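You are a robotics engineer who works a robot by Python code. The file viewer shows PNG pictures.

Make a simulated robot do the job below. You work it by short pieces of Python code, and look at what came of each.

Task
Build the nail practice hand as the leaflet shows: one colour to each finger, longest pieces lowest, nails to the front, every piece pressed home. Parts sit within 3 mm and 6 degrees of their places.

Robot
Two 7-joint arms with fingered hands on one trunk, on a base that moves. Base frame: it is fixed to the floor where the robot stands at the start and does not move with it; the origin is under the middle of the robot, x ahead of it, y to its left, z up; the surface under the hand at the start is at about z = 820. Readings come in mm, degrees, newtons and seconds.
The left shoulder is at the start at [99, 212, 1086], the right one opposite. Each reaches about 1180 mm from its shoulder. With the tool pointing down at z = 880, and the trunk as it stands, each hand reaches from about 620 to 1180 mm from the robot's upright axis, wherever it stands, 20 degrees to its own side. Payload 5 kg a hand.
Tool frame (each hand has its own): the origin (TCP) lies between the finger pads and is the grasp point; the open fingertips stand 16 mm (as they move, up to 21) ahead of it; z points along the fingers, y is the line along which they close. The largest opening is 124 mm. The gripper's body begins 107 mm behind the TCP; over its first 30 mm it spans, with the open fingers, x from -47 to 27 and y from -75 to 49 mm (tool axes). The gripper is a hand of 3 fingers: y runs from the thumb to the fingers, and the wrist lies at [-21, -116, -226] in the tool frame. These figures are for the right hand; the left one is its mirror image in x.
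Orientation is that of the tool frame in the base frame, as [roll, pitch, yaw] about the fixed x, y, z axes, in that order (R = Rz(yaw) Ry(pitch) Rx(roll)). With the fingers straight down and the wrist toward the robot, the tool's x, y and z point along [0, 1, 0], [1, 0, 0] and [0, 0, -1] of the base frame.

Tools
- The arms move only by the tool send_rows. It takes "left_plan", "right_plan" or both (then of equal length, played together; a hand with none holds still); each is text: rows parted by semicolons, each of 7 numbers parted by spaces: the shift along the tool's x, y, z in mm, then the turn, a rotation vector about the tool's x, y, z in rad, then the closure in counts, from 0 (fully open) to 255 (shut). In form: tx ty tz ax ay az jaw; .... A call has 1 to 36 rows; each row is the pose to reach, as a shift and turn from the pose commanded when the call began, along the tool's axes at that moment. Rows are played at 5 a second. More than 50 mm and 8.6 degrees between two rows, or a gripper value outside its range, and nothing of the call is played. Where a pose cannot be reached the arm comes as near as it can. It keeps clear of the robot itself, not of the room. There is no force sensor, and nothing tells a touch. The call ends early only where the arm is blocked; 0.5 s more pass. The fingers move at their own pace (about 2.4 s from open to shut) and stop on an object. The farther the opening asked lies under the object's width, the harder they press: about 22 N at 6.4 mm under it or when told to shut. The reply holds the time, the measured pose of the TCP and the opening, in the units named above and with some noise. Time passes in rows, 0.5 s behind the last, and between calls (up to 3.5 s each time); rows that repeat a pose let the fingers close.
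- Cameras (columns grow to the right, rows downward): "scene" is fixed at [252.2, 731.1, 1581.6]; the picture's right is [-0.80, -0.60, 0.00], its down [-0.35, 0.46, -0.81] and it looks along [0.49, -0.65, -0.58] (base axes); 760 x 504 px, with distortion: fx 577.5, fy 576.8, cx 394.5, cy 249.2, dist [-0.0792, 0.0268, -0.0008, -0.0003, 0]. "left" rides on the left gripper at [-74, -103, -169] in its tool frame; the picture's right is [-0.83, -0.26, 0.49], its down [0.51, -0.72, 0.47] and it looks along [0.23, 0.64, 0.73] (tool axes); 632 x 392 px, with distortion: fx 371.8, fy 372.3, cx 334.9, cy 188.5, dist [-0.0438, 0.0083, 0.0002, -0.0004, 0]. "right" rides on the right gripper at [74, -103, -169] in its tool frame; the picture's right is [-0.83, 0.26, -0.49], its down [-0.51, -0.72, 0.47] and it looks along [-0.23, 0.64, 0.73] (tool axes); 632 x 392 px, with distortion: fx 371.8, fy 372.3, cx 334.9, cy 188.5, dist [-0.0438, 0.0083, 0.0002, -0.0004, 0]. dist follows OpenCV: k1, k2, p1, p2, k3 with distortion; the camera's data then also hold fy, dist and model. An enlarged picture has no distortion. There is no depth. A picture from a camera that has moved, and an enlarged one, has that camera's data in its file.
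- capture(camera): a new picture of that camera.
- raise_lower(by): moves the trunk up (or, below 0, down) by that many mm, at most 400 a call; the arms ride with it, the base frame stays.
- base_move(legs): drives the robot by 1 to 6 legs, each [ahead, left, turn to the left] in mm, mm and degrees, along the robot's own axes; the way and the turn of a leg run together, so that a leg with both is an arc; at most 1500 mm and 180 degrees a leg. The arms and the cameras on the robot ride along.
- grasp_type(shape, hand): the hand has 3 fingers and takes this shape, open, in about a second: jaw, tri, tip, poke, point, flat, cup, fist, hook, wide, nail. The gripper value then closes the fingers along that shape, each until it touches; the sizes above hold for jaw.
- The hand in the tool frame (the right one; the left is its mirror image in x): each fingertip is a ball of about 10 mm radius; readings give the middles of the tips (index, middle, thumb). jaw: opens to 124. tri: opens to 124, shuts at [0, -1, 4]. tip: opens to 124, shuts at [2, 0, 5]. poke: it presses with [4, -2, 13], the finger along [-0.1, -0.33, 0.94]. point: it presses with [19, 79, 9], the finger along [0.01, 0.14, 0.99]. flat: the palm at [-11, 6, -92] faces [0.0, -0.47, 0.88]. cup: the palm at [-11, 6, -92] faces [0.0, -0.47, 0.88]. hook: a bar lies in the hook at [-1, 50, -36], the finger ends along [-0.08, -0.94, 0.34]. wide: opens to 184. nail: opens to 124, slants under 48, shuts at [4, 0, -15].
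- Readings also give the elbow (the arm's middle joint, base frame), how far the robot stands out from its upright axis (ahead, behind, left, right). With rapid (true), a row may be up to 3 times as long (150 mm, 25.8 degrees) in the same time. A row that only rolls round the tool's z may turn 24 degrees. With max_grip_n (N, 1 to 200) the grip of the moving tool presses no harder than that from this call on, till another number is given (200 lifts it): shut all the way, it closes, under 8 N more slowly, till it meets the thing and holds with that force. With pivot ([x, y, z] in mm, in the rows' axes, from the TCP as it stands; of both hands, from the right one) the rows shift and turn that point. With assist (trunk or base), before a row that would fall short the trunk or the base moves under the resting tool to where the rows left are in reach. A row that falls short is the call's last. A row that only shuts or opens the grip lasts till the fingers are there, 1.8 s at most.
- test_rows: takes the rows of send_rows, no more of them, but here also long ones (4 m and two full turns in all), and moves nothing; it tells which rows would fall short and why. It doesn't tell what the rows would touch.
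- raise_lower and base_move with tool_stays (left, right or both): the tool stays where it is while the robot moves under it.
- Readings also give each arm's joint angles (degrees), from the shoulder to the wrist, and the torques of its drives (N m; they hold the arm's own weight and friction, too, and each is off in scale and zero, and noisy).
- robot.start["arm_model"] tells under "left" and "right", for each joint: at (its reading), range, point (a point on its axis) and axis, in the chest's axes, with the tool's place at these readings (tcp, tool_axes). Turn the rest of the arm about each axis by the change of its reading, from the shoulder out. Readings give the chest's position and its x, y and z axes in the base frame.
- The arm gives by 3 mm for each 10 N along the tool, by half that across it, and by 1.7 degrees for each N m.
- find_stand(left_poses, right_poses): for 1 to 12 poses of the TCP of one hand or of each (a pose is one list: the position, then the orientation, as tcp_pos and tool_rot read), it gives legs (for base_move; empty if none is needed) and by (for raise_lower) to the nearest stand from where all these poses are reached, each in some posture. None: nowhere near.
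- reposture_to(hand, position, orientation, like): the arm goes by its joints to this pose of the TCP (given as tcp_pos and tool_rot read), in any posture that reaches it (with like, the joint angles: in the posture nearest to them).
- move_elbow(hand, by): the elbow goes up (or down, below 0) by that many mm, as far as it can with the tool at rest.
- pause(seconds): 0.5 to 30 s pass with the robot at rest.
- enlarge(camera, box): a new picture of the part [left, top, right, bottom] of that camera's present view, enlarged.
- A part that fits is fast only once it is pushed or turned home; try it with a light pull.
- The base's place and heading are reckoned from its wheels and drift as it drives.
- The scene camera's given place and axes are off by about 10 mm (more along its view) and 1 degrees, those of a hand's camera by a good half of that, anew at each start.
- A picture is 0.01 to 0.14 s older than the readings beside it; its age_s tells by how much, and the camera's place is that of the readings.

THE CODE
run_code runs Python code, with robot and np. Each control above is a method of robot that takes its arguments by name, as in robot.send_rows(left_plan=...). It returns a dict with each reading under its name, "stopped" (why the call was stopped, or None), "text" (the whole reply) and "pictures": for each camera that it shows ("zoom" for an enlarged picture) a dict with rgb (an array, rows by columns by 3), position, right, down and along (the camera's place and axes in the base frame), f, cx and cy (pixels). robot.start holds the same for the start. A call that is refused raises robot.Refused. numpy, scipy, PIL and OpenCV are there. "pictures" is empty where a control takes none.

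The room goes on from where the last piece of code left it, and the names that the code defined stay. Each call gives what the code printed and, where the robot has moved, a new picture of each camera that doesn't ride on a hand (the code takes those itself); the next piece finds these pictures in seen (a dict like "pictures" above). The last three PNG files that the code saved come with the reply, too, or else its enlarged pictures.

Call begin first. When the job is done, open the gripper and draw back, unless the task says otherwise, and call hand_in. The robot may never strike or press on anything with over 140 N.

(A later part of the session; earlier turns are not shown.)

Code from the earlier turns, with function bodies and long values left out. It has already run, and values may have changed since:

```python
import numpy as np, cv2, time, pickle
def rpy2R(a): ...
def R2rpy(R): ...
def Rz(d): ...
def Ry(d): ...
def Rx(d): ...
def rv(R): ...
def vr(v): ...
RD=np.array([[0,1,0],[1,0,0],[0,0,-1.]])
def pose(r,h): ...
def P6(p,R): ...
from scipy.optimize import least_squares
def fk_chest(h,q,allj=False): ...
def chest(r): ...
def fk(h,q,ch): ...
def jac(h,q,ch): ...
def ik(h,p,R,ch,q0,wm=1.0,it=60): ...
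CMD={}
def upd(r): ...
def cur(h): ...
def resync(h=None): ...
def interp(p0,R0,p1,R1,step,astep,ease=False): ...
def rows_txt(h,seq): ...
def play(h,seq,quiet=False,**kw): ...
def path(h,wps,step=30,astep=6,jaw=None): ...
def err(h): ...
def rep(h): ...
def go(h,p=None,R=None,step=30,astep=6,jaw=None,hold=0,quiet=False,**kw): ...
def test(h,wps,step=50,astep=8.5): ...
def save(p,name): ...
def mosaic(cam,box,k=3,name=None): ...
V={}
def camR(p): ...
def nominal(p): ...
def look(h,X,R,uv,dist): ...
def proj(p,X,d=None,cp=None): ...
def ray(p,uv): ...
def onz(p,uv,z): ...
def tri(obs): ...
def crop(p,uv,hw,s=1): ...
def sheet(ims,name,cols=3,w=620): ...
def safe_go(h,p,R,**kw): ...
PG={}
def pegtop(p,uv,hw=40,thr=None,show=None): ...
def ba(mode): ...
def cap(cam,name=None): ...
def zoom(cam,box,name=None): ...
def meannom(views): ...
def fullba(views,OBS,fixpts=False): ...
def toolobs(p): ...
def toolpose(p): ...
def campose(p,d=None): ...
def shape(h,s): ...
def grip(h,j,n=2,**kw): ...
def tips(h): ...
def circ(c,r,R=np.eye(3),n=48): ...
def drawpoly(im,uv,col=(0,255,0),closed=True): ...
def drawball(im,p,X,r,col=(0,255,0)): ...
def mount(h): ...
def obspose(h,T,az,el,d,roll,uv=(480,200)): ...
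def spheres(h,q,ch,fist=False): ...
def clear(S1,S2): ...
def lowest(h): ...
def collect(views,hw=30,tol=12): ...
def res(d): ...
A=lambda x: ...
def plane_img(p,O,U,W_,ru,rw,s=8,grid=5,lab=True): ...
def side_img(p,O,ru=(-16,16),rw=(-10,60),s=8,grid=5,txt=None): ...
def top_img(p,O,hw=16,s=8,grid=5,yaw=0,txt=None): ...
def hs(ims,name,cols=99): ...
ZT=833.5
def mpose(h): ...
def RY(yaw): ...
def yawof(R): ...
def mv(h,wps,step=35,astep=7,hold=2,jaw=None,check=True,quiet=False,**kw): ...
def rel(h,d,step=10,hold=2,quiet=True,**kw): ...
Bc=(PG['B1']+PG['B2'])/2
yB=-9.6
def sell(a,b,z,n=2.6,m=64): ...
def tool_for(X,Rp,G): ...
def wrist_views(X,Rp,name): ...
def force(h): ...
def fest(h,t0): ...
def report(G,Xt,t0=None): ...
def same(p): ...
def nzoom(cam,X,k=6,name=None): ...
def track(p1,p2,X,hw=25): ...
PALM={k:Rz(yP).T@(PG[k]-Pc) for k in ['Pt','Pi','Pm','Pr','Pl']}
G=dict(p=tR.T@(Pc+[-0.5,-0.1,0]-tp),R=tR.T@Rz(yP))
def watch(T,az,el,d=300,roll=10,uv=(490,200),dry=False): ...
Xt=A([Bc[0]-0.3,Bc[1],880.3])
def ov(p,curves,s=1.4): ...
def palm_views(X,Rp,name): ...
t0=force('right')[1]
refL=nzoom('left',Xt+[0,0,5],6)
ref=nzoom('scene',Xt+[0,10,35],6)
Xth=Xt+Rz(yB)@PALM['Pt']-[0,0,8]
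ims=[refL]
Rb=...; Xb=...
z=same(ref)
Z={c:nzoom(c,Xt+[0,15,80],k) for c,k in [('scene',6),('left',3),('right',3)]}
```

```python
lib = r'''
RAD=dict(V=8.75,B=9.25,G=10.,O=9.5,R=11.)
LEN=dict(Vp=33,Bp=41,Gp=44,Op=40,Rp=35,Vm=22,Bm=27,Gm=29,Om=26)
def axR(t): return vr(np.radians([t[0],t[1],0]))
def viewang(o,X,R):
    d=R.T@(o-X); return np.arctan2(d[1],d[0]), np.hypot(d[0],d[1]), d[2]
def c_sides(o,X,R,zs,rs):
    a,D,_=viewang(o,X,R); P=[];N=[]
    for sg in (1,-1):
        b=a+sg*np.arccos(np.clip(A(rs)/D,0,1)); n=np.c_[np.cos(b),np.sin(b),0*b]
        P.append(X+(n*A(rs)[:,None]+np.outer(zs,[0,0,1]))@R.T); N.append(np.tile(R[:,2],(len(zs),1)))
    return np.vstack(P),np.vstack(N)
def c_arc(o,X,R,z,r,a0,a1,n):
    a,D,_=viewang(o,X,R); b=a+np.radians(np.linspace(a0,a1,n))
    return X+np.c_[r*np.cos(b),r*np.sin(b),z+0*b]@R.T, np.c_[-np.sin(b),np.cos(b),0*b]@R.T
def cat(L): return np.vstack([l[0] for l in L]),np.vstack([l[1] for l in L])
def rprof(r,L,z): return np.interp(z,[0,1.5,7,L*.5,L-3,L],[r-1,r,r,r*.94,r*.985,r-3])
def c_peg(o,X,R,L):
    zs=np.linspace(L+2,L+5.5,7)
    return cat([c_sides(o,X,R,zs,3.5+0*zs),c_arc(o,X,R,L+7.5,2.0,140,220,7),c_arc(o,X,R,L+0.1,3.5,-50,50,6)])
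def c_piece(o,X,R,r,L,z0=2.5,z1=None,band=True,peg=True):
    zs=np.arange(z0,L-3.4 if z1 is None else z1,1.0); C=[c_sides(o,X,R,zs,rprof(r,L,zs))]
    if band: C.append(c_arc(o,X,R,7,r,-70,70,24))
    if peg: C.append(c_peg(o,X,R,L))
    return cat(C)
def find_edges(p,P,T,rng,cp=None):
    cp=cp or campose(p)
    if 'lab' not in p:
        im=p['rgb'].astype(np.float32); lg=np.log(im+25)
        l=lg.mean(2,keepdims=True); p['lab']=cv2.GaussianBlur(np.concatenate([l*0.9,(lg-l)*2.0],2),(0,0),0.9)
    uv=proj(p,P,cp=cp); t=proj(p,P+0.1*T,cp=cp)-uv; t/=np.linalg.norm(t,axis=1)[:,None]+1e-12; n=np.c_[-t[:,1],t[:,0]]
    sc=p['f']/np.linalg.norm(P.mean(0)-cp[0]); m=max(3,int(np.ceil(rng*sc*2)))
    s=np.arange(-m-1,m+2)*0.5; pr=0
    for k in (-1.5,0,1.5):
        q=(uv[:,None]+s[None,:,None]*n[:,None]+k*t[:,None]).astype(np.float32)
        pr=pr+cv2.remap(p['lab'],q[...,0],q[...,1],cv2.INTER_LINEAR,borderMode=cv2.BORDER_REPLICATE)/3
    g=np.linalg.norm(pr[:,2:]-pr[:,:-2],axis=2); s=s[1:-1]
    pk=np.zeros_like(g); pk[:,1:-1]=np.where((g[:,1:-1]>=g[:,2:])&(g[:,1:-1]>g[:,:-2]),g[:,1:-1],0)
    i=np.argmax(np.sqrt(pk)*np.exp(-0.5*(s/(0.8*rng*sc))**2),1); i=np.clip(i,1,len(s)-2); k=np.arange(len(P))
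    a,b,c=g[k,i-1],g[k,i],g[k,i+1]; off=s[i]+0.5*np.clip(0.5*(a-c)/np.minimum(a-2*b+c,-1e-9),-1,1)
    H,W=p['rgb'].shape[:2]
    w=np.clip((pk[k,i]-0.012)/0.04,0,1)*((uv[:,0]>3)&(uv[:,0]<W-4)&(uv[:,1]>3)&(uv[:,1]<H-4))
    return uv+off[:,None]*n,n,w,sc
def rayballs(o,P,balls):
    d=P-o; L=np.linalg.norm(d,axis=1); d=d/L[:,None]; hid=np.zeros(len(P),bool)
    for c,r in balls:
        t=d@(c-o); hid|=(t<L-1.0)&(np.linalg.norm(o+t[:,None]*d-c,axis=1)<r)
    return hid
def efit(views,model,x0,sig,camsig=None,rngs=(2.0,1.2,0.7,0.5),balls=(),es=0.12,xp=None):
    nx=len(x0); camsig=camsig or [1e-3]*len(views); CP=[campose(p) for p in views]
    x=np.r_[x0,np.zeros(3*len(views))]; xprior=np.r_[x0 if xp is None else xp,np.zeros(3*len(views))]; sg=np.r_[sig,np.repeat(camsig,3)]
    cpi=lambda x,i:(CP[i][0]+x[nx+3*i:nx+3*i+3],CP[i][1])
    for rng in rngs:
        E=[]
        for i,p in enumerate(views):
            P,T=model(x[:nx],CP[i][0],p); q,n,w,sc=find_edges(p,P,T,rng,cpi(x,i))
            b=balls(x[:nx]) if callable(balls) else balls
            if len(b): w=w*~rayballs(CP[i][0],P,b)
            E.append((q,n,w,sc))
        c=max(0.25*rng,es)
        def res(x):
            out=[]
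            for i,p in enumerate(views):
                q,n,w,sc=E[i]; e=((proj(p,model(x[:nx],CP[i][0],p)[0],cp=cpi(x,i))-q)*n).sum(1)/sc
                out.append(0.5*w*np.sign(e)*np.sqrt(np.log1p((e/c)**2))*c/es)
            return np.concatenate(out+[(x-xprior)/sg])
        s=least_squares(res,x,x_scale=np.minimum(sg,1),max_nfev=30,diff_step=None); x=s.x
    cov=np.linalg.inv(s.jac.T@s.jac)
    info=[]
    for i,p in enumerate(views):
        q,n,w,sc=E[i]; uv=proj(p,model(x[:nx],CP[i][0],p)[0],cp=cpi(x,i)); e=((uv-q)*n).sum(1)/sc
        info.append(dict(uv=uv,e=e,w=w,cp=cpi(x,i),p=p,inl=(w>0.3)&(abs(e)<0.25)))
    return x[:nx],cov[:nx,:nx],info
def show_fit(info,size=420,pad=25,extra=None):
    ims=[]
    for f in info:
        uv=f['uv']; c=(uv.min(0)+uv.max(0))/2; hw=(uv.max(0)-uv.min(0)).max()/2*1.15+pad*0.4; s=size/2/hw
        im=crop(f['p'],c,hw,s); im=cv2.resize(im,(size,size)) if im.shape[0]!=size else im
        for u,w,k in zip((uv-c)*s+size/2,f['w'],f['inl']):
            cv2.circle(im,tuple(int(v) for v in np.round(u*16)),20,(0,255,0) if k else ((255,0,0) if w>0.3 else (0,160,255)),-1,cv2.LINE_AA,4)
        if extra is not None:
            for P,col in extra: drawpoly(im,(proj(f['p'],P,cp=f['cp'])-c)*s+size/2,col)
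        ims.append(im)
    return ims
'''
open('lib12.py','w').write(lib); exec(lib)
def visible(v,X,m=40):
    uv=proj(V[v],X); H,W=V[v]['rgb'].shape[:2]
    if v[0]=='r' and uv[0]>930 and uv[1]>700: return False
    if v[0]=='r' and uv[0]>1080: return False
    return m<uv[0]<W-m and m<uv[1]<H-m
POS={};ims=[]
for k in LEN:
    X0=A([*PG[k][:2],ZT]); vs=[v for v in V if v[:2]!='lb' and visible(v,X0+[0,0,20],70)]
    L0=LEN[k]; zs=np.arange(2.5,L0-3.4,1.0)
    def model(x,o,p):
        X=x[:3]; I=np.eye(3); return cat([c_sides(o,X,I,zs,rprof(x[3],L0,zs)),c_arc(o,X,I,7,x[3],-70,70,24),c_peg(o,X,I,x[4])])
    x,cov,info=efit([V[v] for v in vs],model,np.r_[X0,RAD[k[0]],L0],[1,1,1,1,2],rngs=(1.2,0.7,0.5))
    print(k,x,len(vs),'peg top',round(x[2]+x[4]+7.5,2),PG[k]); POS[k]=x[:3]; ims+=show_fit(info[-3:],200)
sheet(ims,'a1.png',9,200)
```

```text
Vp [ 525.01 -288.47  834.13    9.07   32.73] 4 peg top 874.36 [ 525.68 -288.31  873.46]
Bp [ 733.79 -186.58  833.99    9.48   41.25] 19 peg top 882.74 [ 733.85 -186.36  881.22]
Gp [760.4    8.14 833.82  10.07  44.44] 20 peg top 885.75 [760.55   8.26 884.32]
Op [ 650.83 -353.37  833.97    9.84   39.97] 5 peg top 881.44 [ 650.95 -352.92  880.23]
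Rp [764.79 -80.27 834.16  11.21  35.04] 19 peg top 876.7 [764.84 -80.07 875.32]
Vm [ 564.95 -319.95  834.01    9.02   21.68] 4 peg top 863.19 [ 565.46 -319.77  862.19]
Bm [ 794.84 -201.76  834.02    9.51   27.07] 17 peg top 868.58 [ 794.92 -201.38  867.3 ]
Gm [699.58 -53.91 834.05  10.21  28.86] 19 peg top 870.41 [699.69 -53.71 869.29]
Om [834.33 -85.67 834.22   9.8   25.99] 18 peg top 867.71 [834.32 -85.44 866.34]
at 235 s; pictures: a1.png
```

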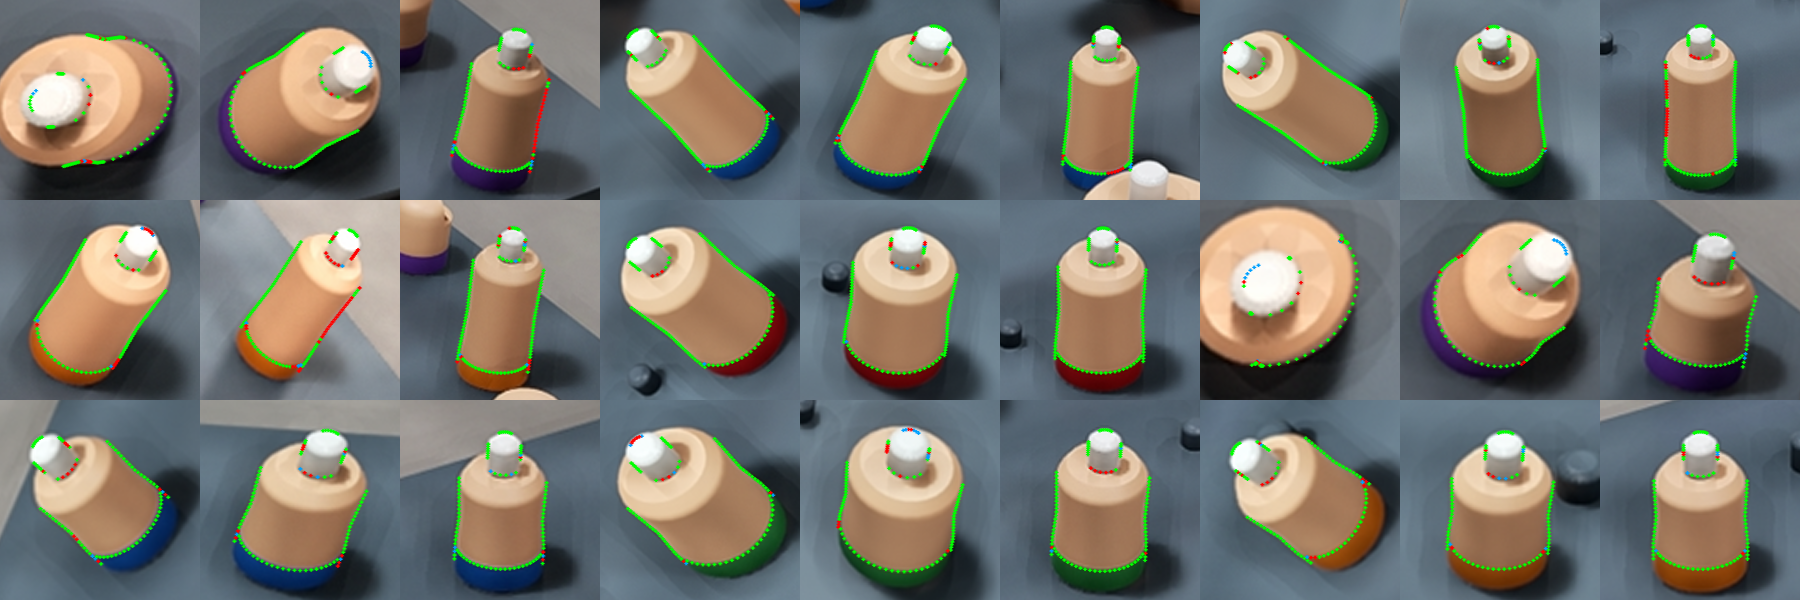

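```python
ZT=834.0
for k in POS: POS[k][2]=ZT
RADA={k:v+0.2 for k,v in RAD.items()}
SEAT=dict(R=A([0,63.87,59.0]),O=A([0,33.73,93.0]),G=A([0,11.3,97.1]),B=A([0,-11.61,93.2]),V=A([0,-33.64,86.1]))
def model(x,o,p):
    return cat([c_peg(o,x[:3]+Rz(x[3])@SEAT[k],np.eye(3),0) for k in SEAT])
x,cov,info=efit(list(Z.values()),model,np.r_[Xt,yB],[2,2,1,2],camsig=[0.3,0.6,0.5])
print(x,np.sqrt(np.diag(cov)),[f['cp'][0]-campose(f['p'])[0] for f in info])
HF=x.copy()
sheet(show_fit(info,620),'a1.png',3,620)
O=HF[:3]+Rz(HF[3])@SEAT['O']; 
pp=dict(Z['left']); pp['cp']=info[1]['cp']
save(side_img(pp,O,(-16,16),(-15,12),20,1),'a2.png')
```

```text
[665.56 183.84 880.65  -8.44] [0.28 0.3  0.31 0.05] [array([-0.29, -0.14, -0.13]), array([0.6 , 0.24, 0.8 ]), array([ 0.4 ,  0.24, -0.28])]
at 235 s; pictures: a1.png, a2.png
```

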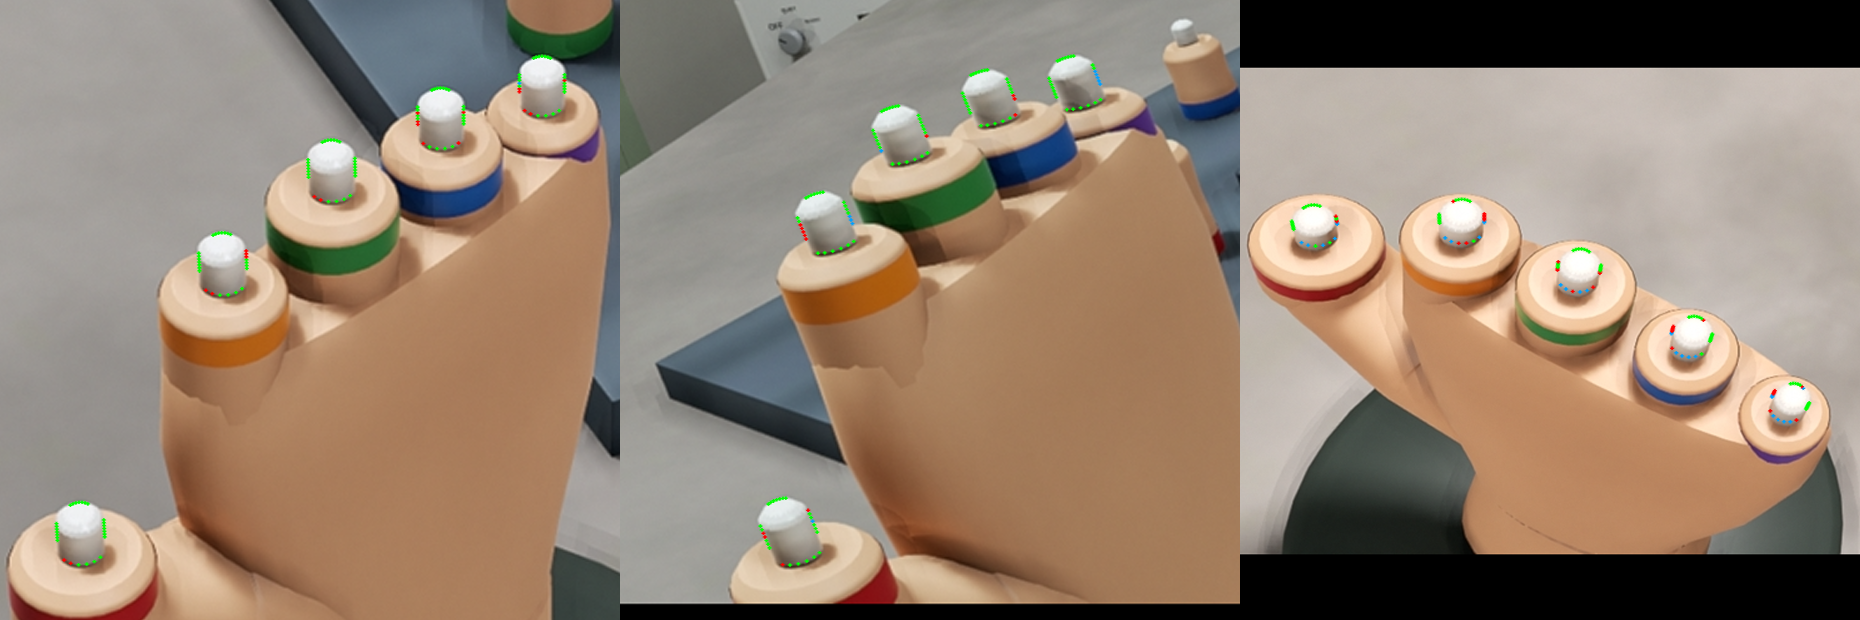

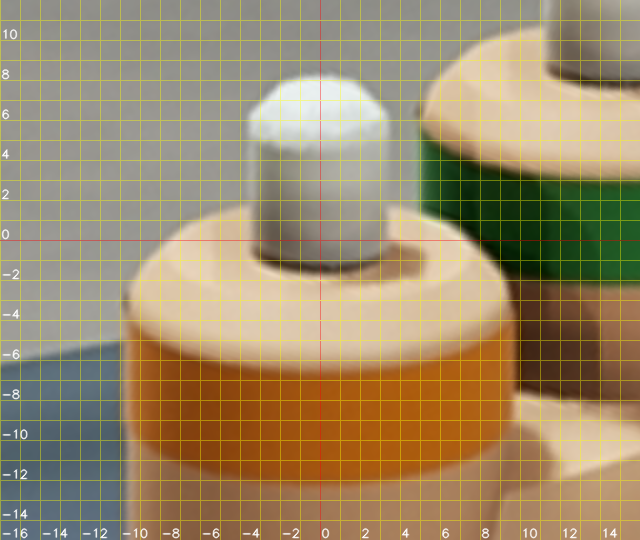

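```python
lib = r'''
def c_peg(o,X,R,L):
    zs=np.linspace(L+2.5,L+6,7)
    return cat([c_sides(o,X,R,zs,3.5+0*zs),c_arc(o,X,R,L+8.0,2.0,140,220,7),c_arc(o,X,R,L+0.2,3.5,-50,50,6)])
def tipballs(tp,tR,r=11):
    B=[]
    for t in tips('right'):
        if t[2]<-40: continue
        for dz in (0,12,24,36): B.append((tp+tR@(t+[0,np.sign(t[1])*dz*0.35,-dz]),r+(2 if dz>12 else 0)))
    return B
def travel(p,R,zsafe=1130):
    p0=CMD['right'][0]; p=A(p)
    near=lambda q:q[1]>60
    z0=max(p0[2],zsafe if near(p0) else 965); z1=max(p[2],zsafe if near(p) else 965)
    w=[([p0[0],p0[1],z0],None)] if z0>p0[2]+1 else []
    if near(p0) and not near(p): w+=[([max(p0[0],640),40,z0],None)]
    if near(p) and not near(p0): w+=[([660,40,z1],R)]
    w+=[([p[0],p[1],z1],R)]
    mv('right',w,quiet=True,hold=0)
    if z1>p[2]+0.5: mv('right',[(p,R)],step=18,quiet=True,hold=3)
def jfor(w): return int(np.clip(round(140+(55-w)/0.49),0,255))
def locate(k,X0,sc=4):
    p=nzoom('right',X0+[0,0,12],sc); tp,tR=toolpose(p); r=RADA[k[0]]
    def model(x,o,p):
        if k[1]=='t': return c_tipbase(o,x,np.eye(3),r)
        return c_piece(o,x,np.eye(3),r,LEN[k])
    x,cov,info=efit([p],model,X0,[2,2,0.02],balls=tipballs(tp,tR))
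    return x,tp,tR,info
def approach(k,yaw,zc,off=(-0.3,0.9),gap=14,up=22):
    R=RY(yaw); X0=POS[k]; grip('right',jfor(2*RAD[k[0]]+gap),2)
    pg=X0+[0,0,zc+4.2]-R@[off[0],off[1],0]
    travel(pg+[0,0,up],R)
    x,tp,tR,info=locate(k,X0)
    e=(tp-(x-X0))-CMD['right'][0]; print('seen',x-X0,'arm err',e,'inl',info[0]['inl'].sum())
    mv('right',[(pg-[e[0],e[1],0.5*e[2]],R)],step=5,hold=3,quiet=True,check=False)
    x,tp,tR,info2=locate(k,X0)
    l=tR.T@(x-tp); print('in tool',l,'want',off,zc+4.2,'inl',info2[0]['inl'].sum())
    return l,show_fit(info,400)+show_fit(info2,400)
def inhand(k,G):
    tp,tR=mpose('right'); p=nzoom('right',tp+[0,0,-8],3); tp,tR=toolpose(p); r=RADA[k[0]]
    X0=tp+tR@G['p']; R0=tR@G['R']
    def model(x,o,p):
        R=axR(x[3:5])@R0
        return c_tipbase(o,x[:3],R,r) if k[1]=='t' else c_piece(o,x[:3],R,r,LEN[k])
    x,cov,info=efit([p],model,np.r_[X0,0,0],[1.5,1.5,0.4,3,3],balls=tipballs(tp,tR))
    G2=dict(p=tR.T@(x[:3]-tp),R=tR.T@axR(x[3:5])@R0); print('in hand',G2['p'],'tilt',tR@G2['R'][:,2]*57.3*[1,1,0],'inl',info[0]['inl'].sum())
    return G2,show_fit(info,400)
'''
open('lib13.py','w').write(lib); exec(lib)
HF[2]=880.2
k='Vp'; zc=LEN[k]-9
l,ims=approach(k,-25,zc)
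ims.append(crop(nzoom('scene',POS[k]+[0,0,20],6),(380,252),133.34,1.5))
sheet(ims,'a1.png',3,400)
```

```text
seen [ 0.64 -0.5  -0.  ] arm err [-1.01  1.18 -0.8 ] inl 72
in tool [ 0.4   0.73 29.53] want (-0.3, 0.9) 28.2 inl 90
at 243 s; pictures: scene, a1.png
```

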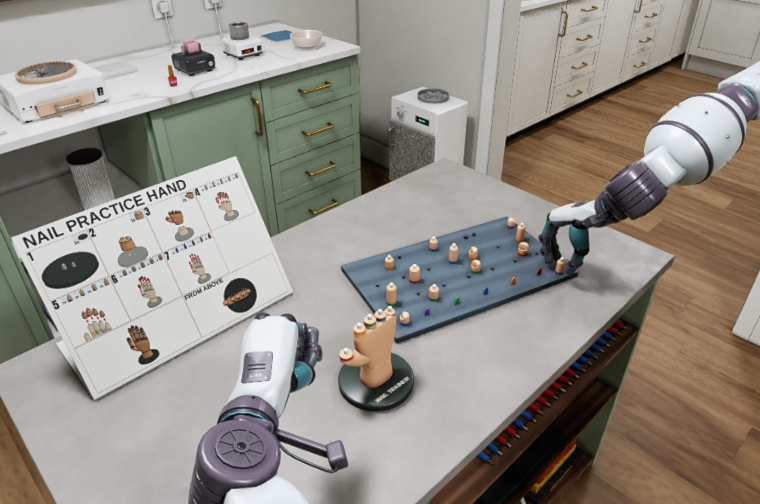

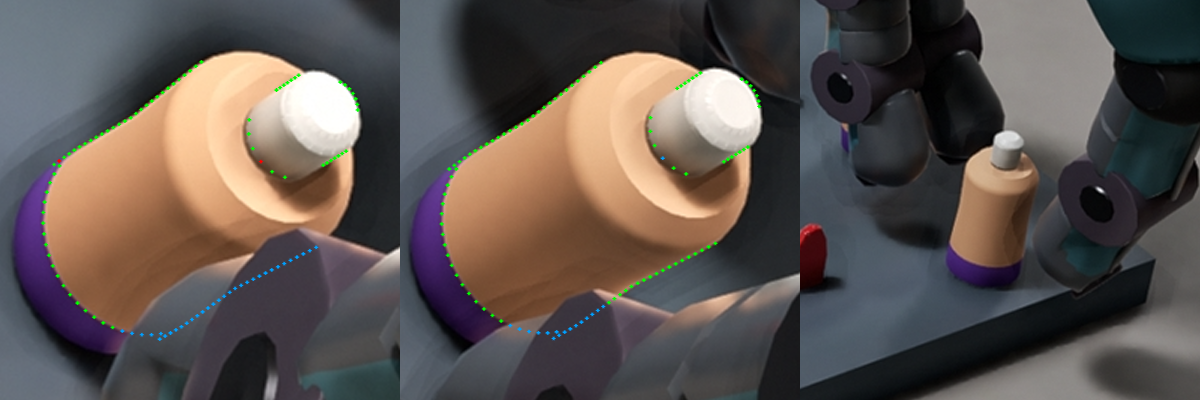

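```python
def take(k,l,lift=25):
    w=grip('right',255,4); print('width',w,tips('right').tolist())
    tp,tR=mpose('right'); G=dict(p=A(l),R=tR.T@Rz(yawof(tR)))
    G1,i1=inhand(k,G)
    rel('right',[0,0,10],step=4,hold=0); rel('right',[0,0,lift],step=12)
    G2,i2=inhand(k,G1)
    return G2,i1+i2
G,ims=take(k,l)
ims.append(crop(nzoom('scene',POS[k]+[0,0,45],6),(380,252),133.34,1.5))
sheet(ims,'a1.png',3,400)
```

```text
width 6.0 [[12.6, 9.6, 5.1], [-12.0, 12.3, 4.8], [0.7, -14.2, 3.6]]
in hand [ 0.45 -1.79 29.6 ] tilt [1.9  0.92 0.  ] inl 32
in hand [ 0.19 -1.2  29.58] tilt [-0.61  3.2   0.  ] inl 38
at 247 s; pictures: scene, a1.png
```

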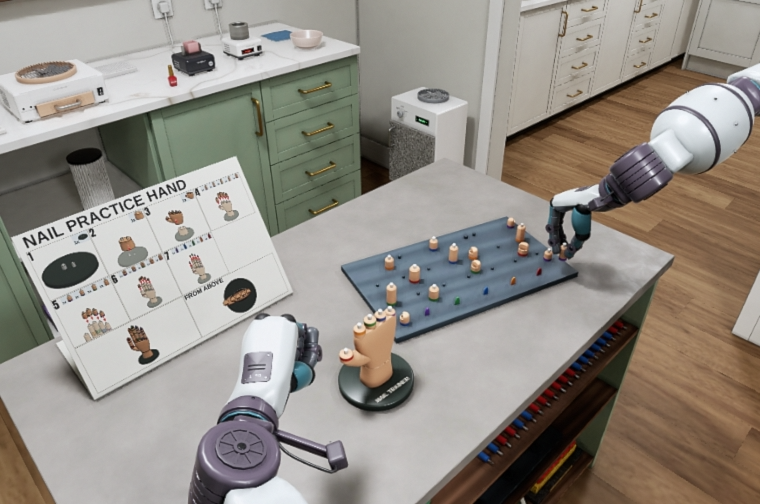

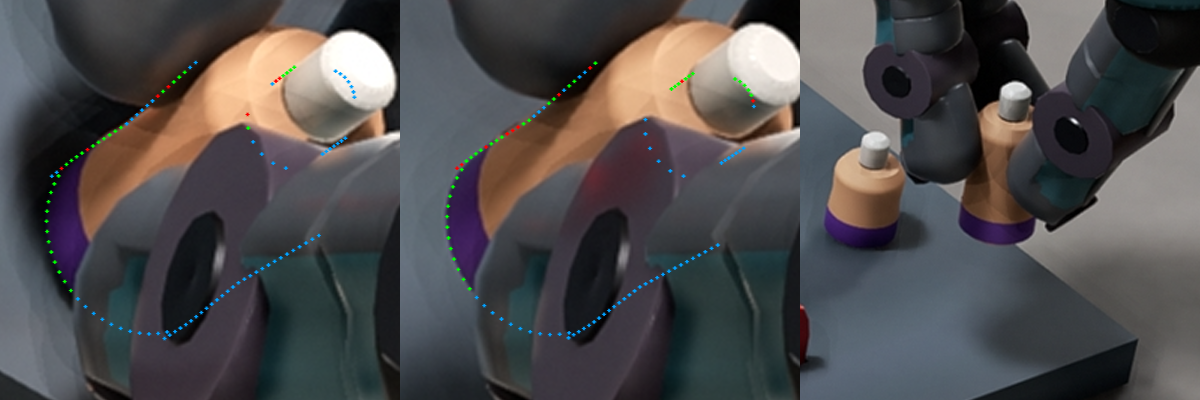

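```python
lib = r'''
def c_piece(o,X,R,r,L,z0=2.5,z1=None,band=True,peg=True):
    zs=np.arange(z0,L-3.4 if z1 is None else z1,1.0); C=[c_sides(o,X,R,zs,rprof(r,L,zs))]
    if band: C+=[c_arc(o,X,R,7,r,-70,70,24),c_bottom(o,X,R,r)]
    if peg: C.append(c_peg(o,X,R,L))
    return cat(C)
def c_bottom(o,X,R,r):
    a,D,h=viewang(o,X,R)
    return c_arc(o,X,R,0.1,r-1.2,-45,45,14) if h/D<0.8 else c_arc(o,X,R,1.5,r-0.1,-50,50,14)
def score(views,model,x,balls=()):
    tot=0
    for p in views:
        o=campose(p)[0]; P,T=model(x,o,p); q,n,w,sc=find_edges(p,P,T,0.5)
        e=((proj(p,P)-q)*n).sum(1)/sc
        if len(balls): w=w*~rayballs(o,P,balls)
        tot+=(w*np.exp(-0.5*(e/0.3)**2)).sum()
    return tot
def mfit(views,model,x0,sig,starts,camsig=None,balls=(),rngs=(1.5,0.9,0.5)):
    best=None
    for d in starts:
        xs=A(x0).copy(); xs[:len(d)]+=d
        x,cov,info=efit(views,model,xs,sig,camsig,rngs,balls,xp=x0)
        n=sum((f['w']*np.exp(-0.5*(f['e']/0.2)**2)).sum() for f in info)
        if best is None or n>best[0]: best=(n,x,cov,info)
    return best[1:]
def seat(c,lvl):
    z=sum(LEN[c+s] for s in 'pm'[:lvl] if c+s in LEN)
    return HF[:3]+Rz(HF[3])@SEAT[c]+[0,0,z]
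def level(k): return {'p':0,'m':1,'t':2}[k[1]]
def c_target(o,X,c,lvl):
    I=np.eye(3); r=RADA[c]; C=[c_peg(o,X,I,0)]
    if lvl==0:
        if c!='V': C+=[c_arc(o,X,I,-3.1,r,-60,60,12),c_arc(o,X,I,-8.9,r,-60,60,12)]
    else:
        kk=c+('p' if (lvl==1 or c=='R') else 'm'); L=LEN[kk]; zs=np.arange(L-15,L-3.4,1.0)
        C+=[c_sides(o,X-[0,0,L],I,zs,rprof(r,L,zs))]
    return cat(C)
def heldmodel(k,R0):
    r=RADA[k[0]]
    def model(x,o,p):
        R=axR(x[3:5])@R0
        return c_tip(o,x[:3],R@Rz(x[5]) if len(x)>5 else R,k[0]) if k[1]=='t' else c_piece(o,x[:3],R,r,LEN[k])
    return model
def views3(X,ks=(5,3.5,6)):
    return [nzoom(c,X,s) for c,s in zip(('left','right','scene'),ks)]
'''
open('lib14.py','w').write(lib); exec(lib)
G=dict(p=A([0,-1,27]),R=RD.T)
Xt=seat('V',0); Rt=RY(-15)
travel(Xt+[0,0,8+14]-Rt@G['p'],Rt,1080)
tp,tR=mpose('right'); Vs=views3(tp+[0,0,-22])
X0=tp+tR@G['p']
x,cov,info=mfit(Vs,heldmodel(k,np.eye(3)),np.r_[X0,0,0],[3,3,3,5,5],[(0,0,-2),(0,0,0),(0,0,2)],[.6,.3,.4],tipballs(tp,tR,9))
print(x,np.sqrt(np.diag(cov)),tR.T@(x[:3]-tp),[f['inl'].sum() for f in info])
sheet(show_fit(info,600),'a1.png',3,600); sheet(Vs,'a2.png',3,632)
```

```text
[661.93 149.62 987.33   0.41  -0.95] [0.39 0.44 0.59 0.36 0.28] [-0.69  0.55 26.86] [np.int64(39), np.int64(44), np.int64(35)]
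at 252 s; pictures: scene, a1.png, a2.png
```

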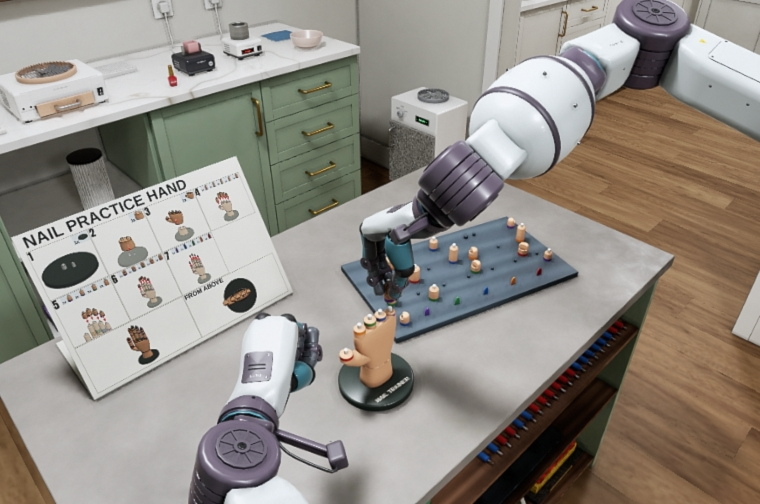

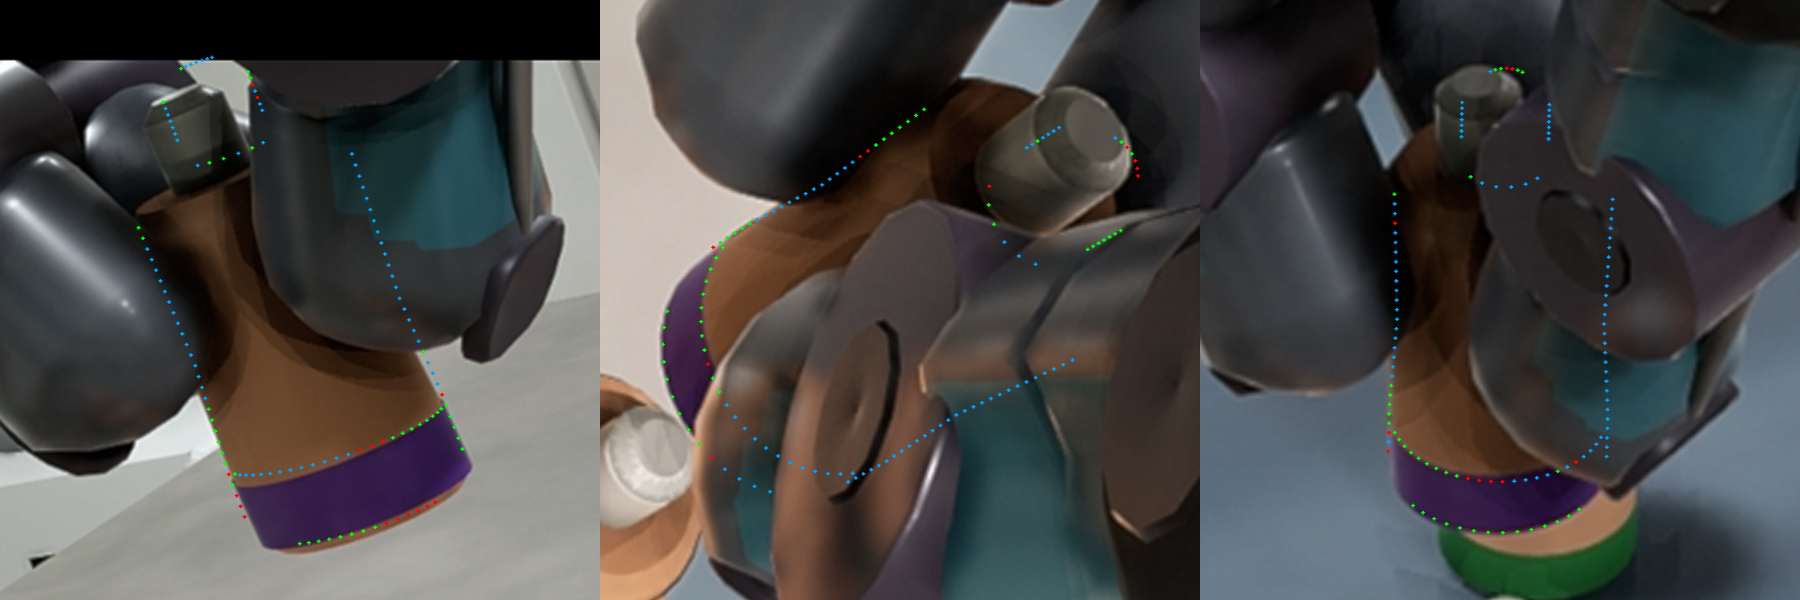

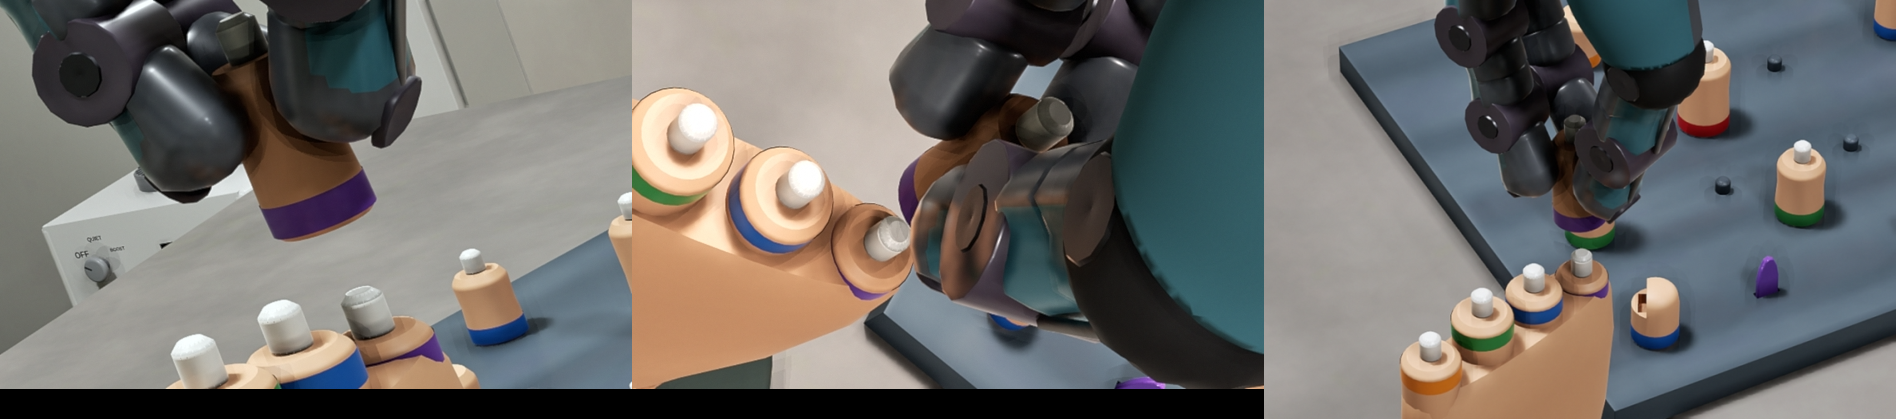

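```python
lib = r'''
def c_bottom(o,X,R,r):
    a,D,h=viewang(o,X,R)
    C=[c_arc(o,X,R,1.3,r-0.05,-55,55,14)]
    return cat(C)
def prep(p):
    if 'lab' not in p:
        im=p['rgb'].astype(np.float32); lg=np.log(im+25)
        l=lg.mean(2,keepdims=True); p['lab']=cv2.GaussianBlur(np.concatenate([l*0.9,(lg-l)*2.0],2),(0,0),0.9)
def tensor(p,sg):
    prep(p); L=p['lab']; gx=cv2.Sobel(L,cv2.CV_32F,1,0)/8; gy=cv2.Sobel(L,cv2.CV_32F,0,1)/8
    m=np.sqrt((gx*gx+gy*gy).sum(2)); w=np.clip((m-0.01)/0.05,0,1)/(m*m+1e-9)
    return cv2.GaussianBlur(np.dstack([(gx*gx).sum(2)*w,(gx*gy).sum(2)*w,(gy*gy).sum(2)*w]),(0,0),sg)
def coarse(views,model,x0,sig,balls=(),N=30000,top=4,blur=0.35,camn=0.3,seed=0):
    rng=np.random.default_rng(seed); x0=A(x0); nx=len(x0); sig=A(sig); D=[]
    for p in views:
        o,Rc=campose(p); P,T=model(x0,o,p); keep=~rayballs(o,P,balls) if len(balls) else np.ones(len(P),bool)
        uv=proj(p,P); t=proj(p,P+0.1*T)-uv; t/=np.linalg.norm(t,axis=1)[:,None]+1e-12; n=np.c_[-t[:,1],t[:,0]]
        J=np.stack([(proj(p,model(x0+np.eye(nx)[i]*0.1,o,p)[0])-uv)/0.1 for i in range(nx)],-1)
        sc=p['f']/np.linalg.norm(P.mean(0)-o)
        D.append((uv[keep],J[keep],n[keep],tensor(p,max(1,blur*sc)),sc))
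    def ev(dx):
        S=-1.0*((dx/sig)**2).sum(1)*0.5
        for uv,J,n,Tn,sc in D:
            q=(uv[None]+np.einsum('pij,nj->npi',J,dx)).astype(np.float32)
            v=cv2.remap(Tn,q[...,0],q[...,1],cv2.INTER_LINEAR)
            S=S+np.clip(2*(v[...,0]*n[:,0]**2+2*v[...,1]*n[:,0]*n[:,1]+v[...,2]*n[:,1]**2)-v[...,0]-v[...,2],0,1).sum(1)
        return S
    dx=rng.normal(size=(N,nx))*sig; S=ev(dx)
    for f in (0.3,0.15,0.07):
        b=dx[np.argsort(-S)[:150]]; dx=np.vstack([b,np.repeat(b,60,0)+rng.normal(size=(9000,nx))*sig*f]); S=ev(dx)
    out=[]
    for i in np.argsort(-S):
        if all(np.linalg.norm((dx[i]-d)/sig)>0.5 for d in out): out.append(dx[i])
        if len(out)>=top: break
    return out
def gfit(views,model,x0,sig,camsig=None,balls=(),top=3):
    st=coarse(views,model,x0,sig,balls,top=top)
    return mfit(views,model,x0,A(sig)*1.5,st,camsig,balls,rngs=(0.9,0.6,0.45))
'''
open('lib15.py','w').write(lib); exec(lib)
t=time.time()
x,cov,info=gfit(Vs,heldmodel(k,np.eye(3)),np.r_[X0,0,0],[1.5,1.5,1.5,3,3],[.6,.3,.4],tipballs(tp,tR,8))
print(time.time()-t,x,np.sqrt(np.diag(cov)),tR.T@(x[:3]-tp),[f['inl'].sum() for f in info])
sheet(show_fit(info,600),'a1.png',3,600)
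```

```text
19.776740550994873 [661.84 148.87 986.78  -1.27   2.88] [0.37 0.41 0.55 0.27 0.23] [-1.44  0.66 27.41] [np.int64(71), np.int64(58), np.int64(59)]
at 252 s; pictures: a1.png
```

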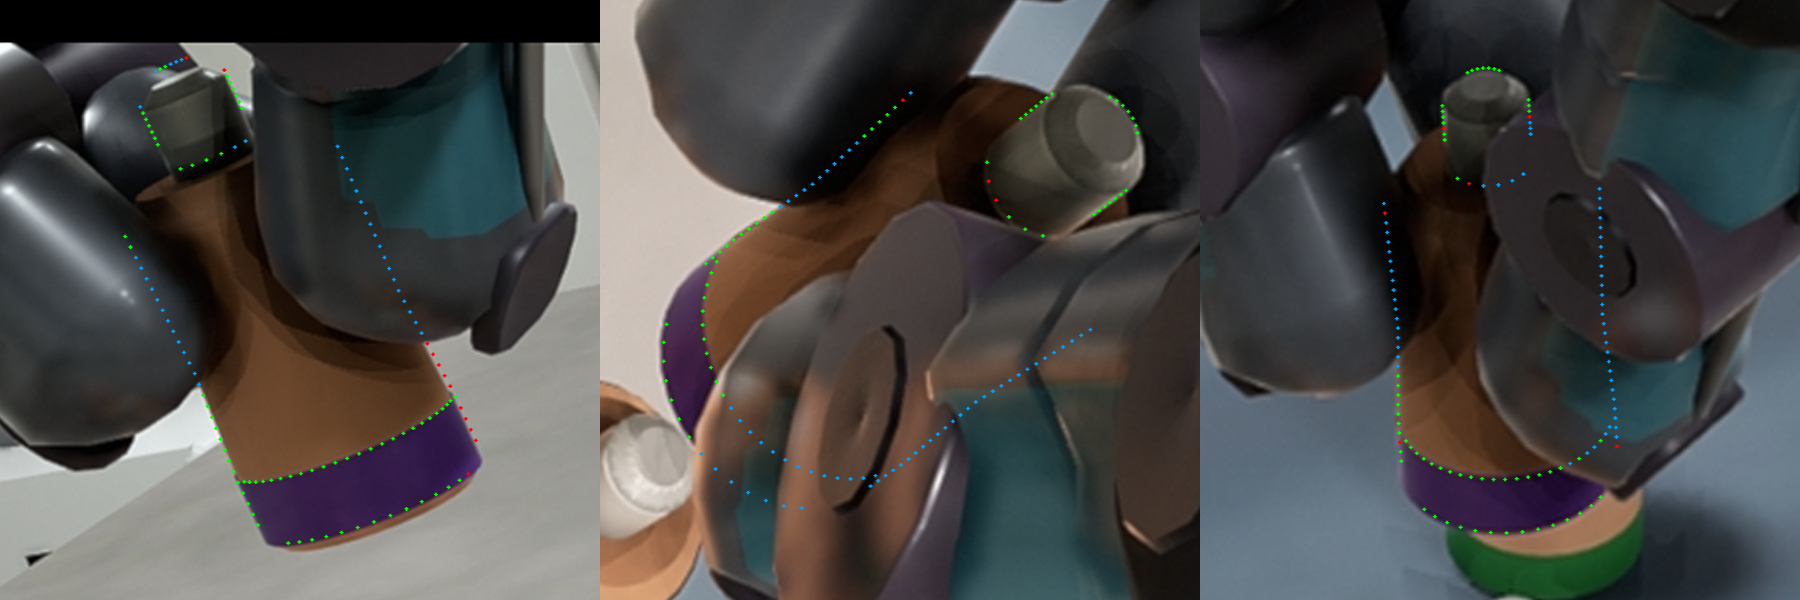

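```python
lib = r'''
def hover_fit(k,G,wide=False,Xt0=None):
    c=k[0]; lvl=level(k); Xt0=seat(c,lvl) if Xt0 is None else Xt0
    tp,tR=mpose('right'); X0=tp+tR@G['p']; R0=tR@G['R']
    Vs=views3(X0+[0,0,6],(4.5,3.2,6)); B=tipballs(tp,tR,8)
    hm=heldmodel(k,R0); n=6 if k[1]=='t' else 5
    x0=np.r_[X0,np.zeros(n-3)]
    if wide:
        xh,_,_=gfit(Vs,hm,x0,[1.5,1.5,1.5,3,3,5][:n],[.6,.3,.4],B,top=2)
    else: xh=x0+coarse(Vs,hm,x0,[.6,.6,.6,.8,.8,1][:n],B,N=6000,top=1)[0]
    Bt=B+[(xh[:3]+[0,0,z],RAD[c]) for z in (6,10,15)]
    tm=lambda x,o,p:c_target(o,x,c,lvl)
    xt=Xt0+coarse(Vs,tm,Xt0,[.7,.7,.5],Bt,N=6000,top=1)[0]
    def model(x,o,p):
        P,T=tm(x[n:],o,p); key=id(p)
        if key not in keep: keep[key]=~rayballs(o,P,Bt)
        return cat([hm(x[:n],o,p),(P[keep[key]],T[keep[key]])])
    keep={}
    x,cov,info=efit(Vs,model,np.r_[xh,xt],[2,2,2,4,4,6][:n]+[1,1,.7],[.7,.5,.4],(1.0,0.6,0.45),B,xp=np.r_[x0,Xt0])
    Xh=x[:3]; Rh=axR(x[3:5])@R0@(Rz(x[5]) if n>5 else np.eye(3)); Xt=x[n:]
    tp2=tp+(info[1]['cp'][0]-campose(Vs[1])[0])
    G2=dict(p=tR.T@(Xh-tp2),R=tR.T@Rh)
    D=np.zeros((3,n+3)); D[:,:3]=np.eye(3); D[:,n:]=-np.eye(3)
    print('rel',Xh-Xt,'+-',np.sqrt(np.diag(D@cov@D.T)),'lean',Rh[:2,2]*57.3,'yaw %.1f'%np.degrees(np.arctan2(Rh[1,0],Rh[0,0])),'target off',Xt-Xt0,'G',G2['p'],'inl',[int(f['inl'].sum()) for f in info])
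    return dict(G=G2,Xh=Xh,Rh=Rh,Xt=Xt,info=info)
def correct(F,gap,yaw=None,lean=True,gain=1.0):
    p,R=CMD['right']; G=F['G']; a=F['Rh'][:,2]
    Q=vr(np.cross(a,[0,0,1.])) if lean else np.eye(3)
    if yaw is not None:
        M=Q@F['Rh']; Q=Rz(yaw-np.degrees(np.arctan2(M[1,0],M[0,0])))@Q
    b=p+R@G['p']; d=F['Xt']+[0,0,gap]-F['Xh']; d[:2]*=gain
    R2=Q@R; p2=b+d-R2@G['p']
    if d[2]<-4 and np.linalg.norm(d[:2])>0.01:
        mv('right',[(p2-[0,0,d[2]*0.6],R2)],step=3,astep=2,hold=0,check=False,quiet=True)
    mv('right',[(p2,R2)],step=2.5,astep=2,hold=3,check=False,quiet=True)
'''
open('lib16.py','w').write(lib); exec(lib)
LEN['Vp']=32.5; LEN['Vm']=21.6; RADA['V']=8.85
G=dict(p=tR.T@(x[:3]-tp),R=tR.T@axR(x[3:5]))
t=time.time()
F=hover_fit(k,G); correct(F,12); 
F=hover_fit(k,F['G']); print(time.time()-t)
sheet(show_fit(F['info'],600),'a1.png',3,600)
```

```text
rel [ 1.55 -1.54 20.51] +- [0.12 0.16 0.13] lean [3.61 0.13] yaw 0.0 target off [ 0.08 -0.33 -0.4 ] G [-1.41  0.63 28.  ] inl [108, 79, 89]
rel [ 0.05  0.67 13.29] +- [0.13 0.18 0.13] lean [-0.12  0.24] yaw -0.0 target off [-0.   -0.63 -0.48] G [-1.37  0.51 27.95] inl [105, 67, 77]
34.81846237182617
at 255 s; pictures: scene, a1.png
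```

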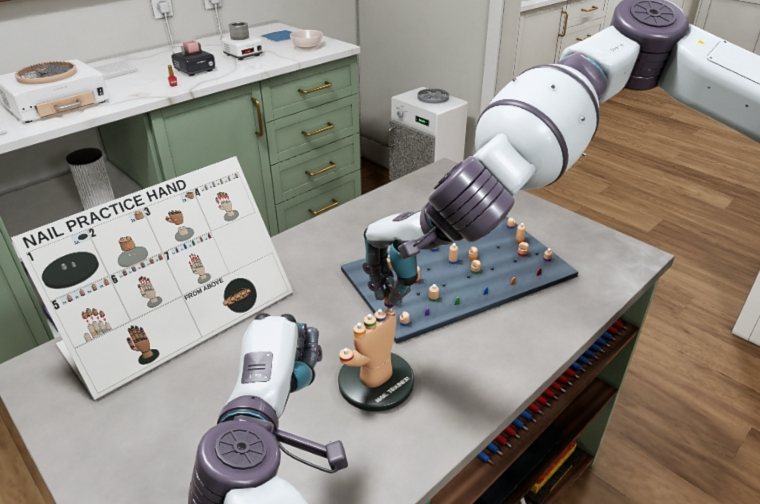

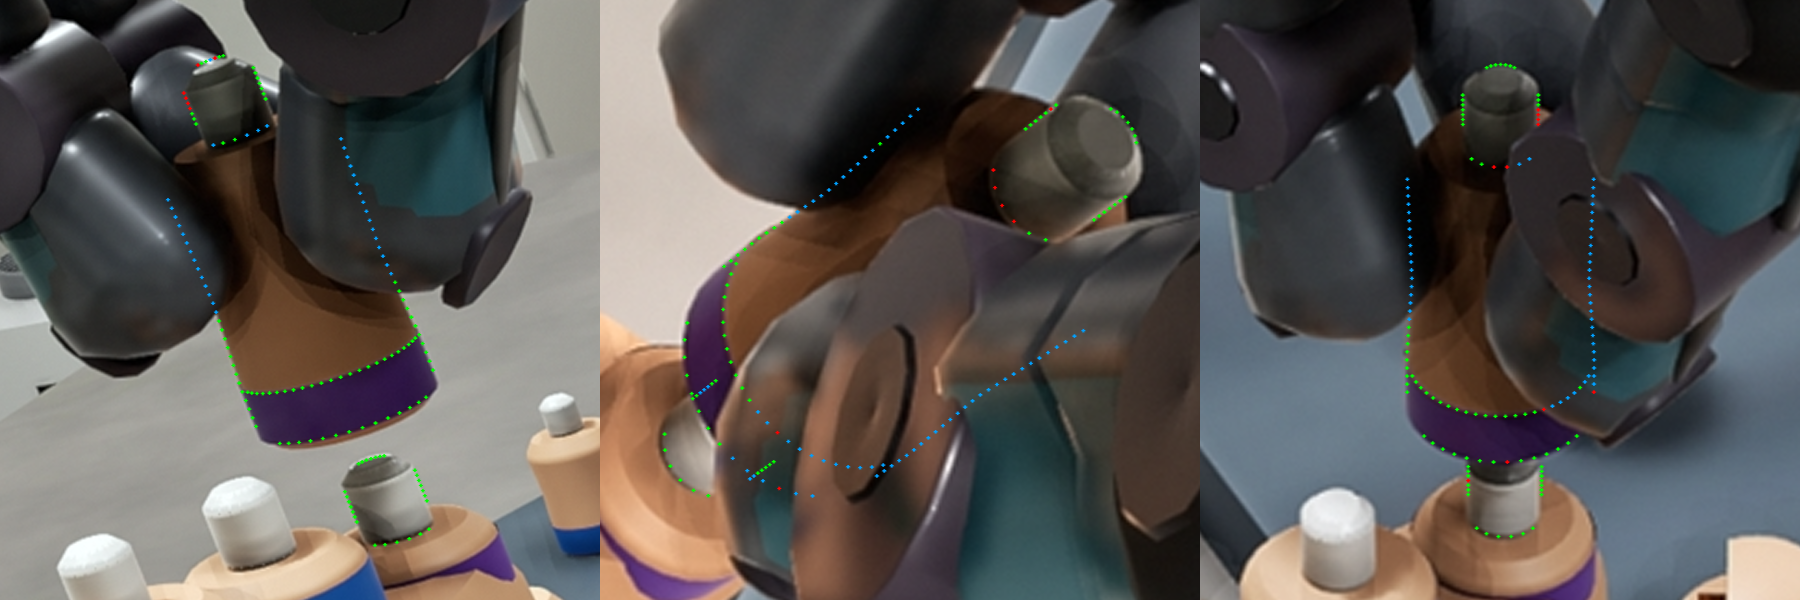

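```python
lib = r'''
def zstate(F,ref=None,t0=None):
    G=F['G']; tp,tR=mpose('right'); Xb=tp+tR@G['p']-F['Xt']; cb=CMD['right'][0]+CMD['right'][1]@G['p']-F['Xt']
    print('cmd',cb,'meas',Xb,'F',fest('right',t0).round(1) if t0 is not None else '',flush=True)
    return Xb
def gapview(ref,X,txt,hw=17,s=7,rw=(-10,18)):
    z=same(ref); z['cp']=campose(ref); return side_img(z,X,(-hw,hw),rw,s,0,txt)
'''
open('lib17.py','w').write(lib); exec(lib)
correct(F,9.5); t0=force('right')[1]; zstate(F,None,t0)
ref=nzoom('left',F['Xt']+[0,0,4],6); ims=[gapview(ref,F['Xt'],'9.5')]
z=9.5
for dz in [-3,-3,-3,-2,-2]:
    rel('right',[0,0,dz],step=1.5); z+=dz; Xb=zstate(F,None,t0); ims.append(gapview(ref,F['Xt'],'%g'%z))
    if Xb[2]>z+2.5 and z>0: break
hs(ims,'a1.png')
```

```text
cmd [-0.49 -0.21  9.22] meas [-0.42  0.39  9.01] F [-0. -0. -0.]
cmd [-0.49 -0.21  6.22] meas [-1.65 -0.37  6.45] F [0.4 0.  0. ]
cmd [-0.49 -0.21  3.22] meas [-1.99  0.06  3.55] F [ 1.5  1.  -0.8]
cmd [-0.49 -0.21  0.22] meas [-1.22  0.59  0.4 ] F [2.3 1.  0.1]
cmd [-0.49 -0.21 -1.78] meas [-0.92 -1.93 -0.97] F [2.9 0.4 1.8]
cmd [-0.49 -0.21 -3.78] meas [-0.8  -0.19 -0.55] F [3.2 1.1 4.3]
at 261 s; pictures: scene, a1.png
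```

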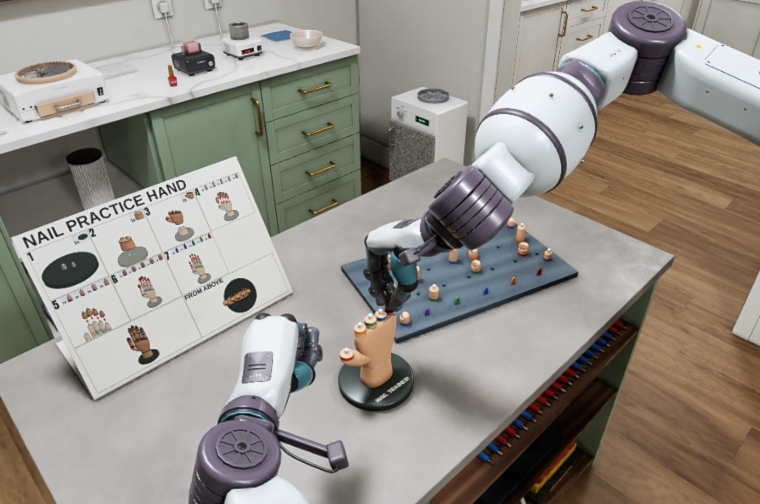

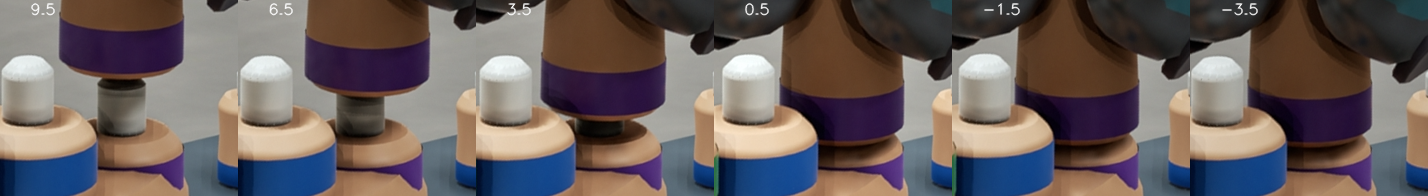

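```python
ims=[]
for dz in [-2,-1.5,4,3,1.5,1.5]:
    rel('right',[0,0,dz],step=1.5); z+=dz; Xb=zstate(F,None,t0); ims.append(gapview(ref,F['Xt'],'%g'%z,s=8))
hs(ims,'a1.png')
```

```text
cmd [-0.49 -0.21 -5.78] meas [-0.85 -0.05 -0.65] F [ 2.9 -0.   6.6]
cmd [-0.49 -0.21 -7.28] meas [-0.84 -0.21 -0.76] F [ 2.8 -0.2  9.4]
cmd [-0.49 -0.21 -3.28] meas [-1.13 -1.01 -0.32] F [0.9 0.6 3.4]
cmd [-0.49 -0.21 -0.28] meas [ 0.29 -0.75  0.03] F [-0.9  1.2 -1.2]
cmd [-0.49 -0.21  1.22] meas [-0.34  0.08  1.09] F [-0.4  0.7 -1.9]
cmd [-0.49 -0.21  2.72] meas [-0.55  0.13  2.18] F [-0.9  0.3 -1.3]
at 267 s; pictures: scene, a1.png
```

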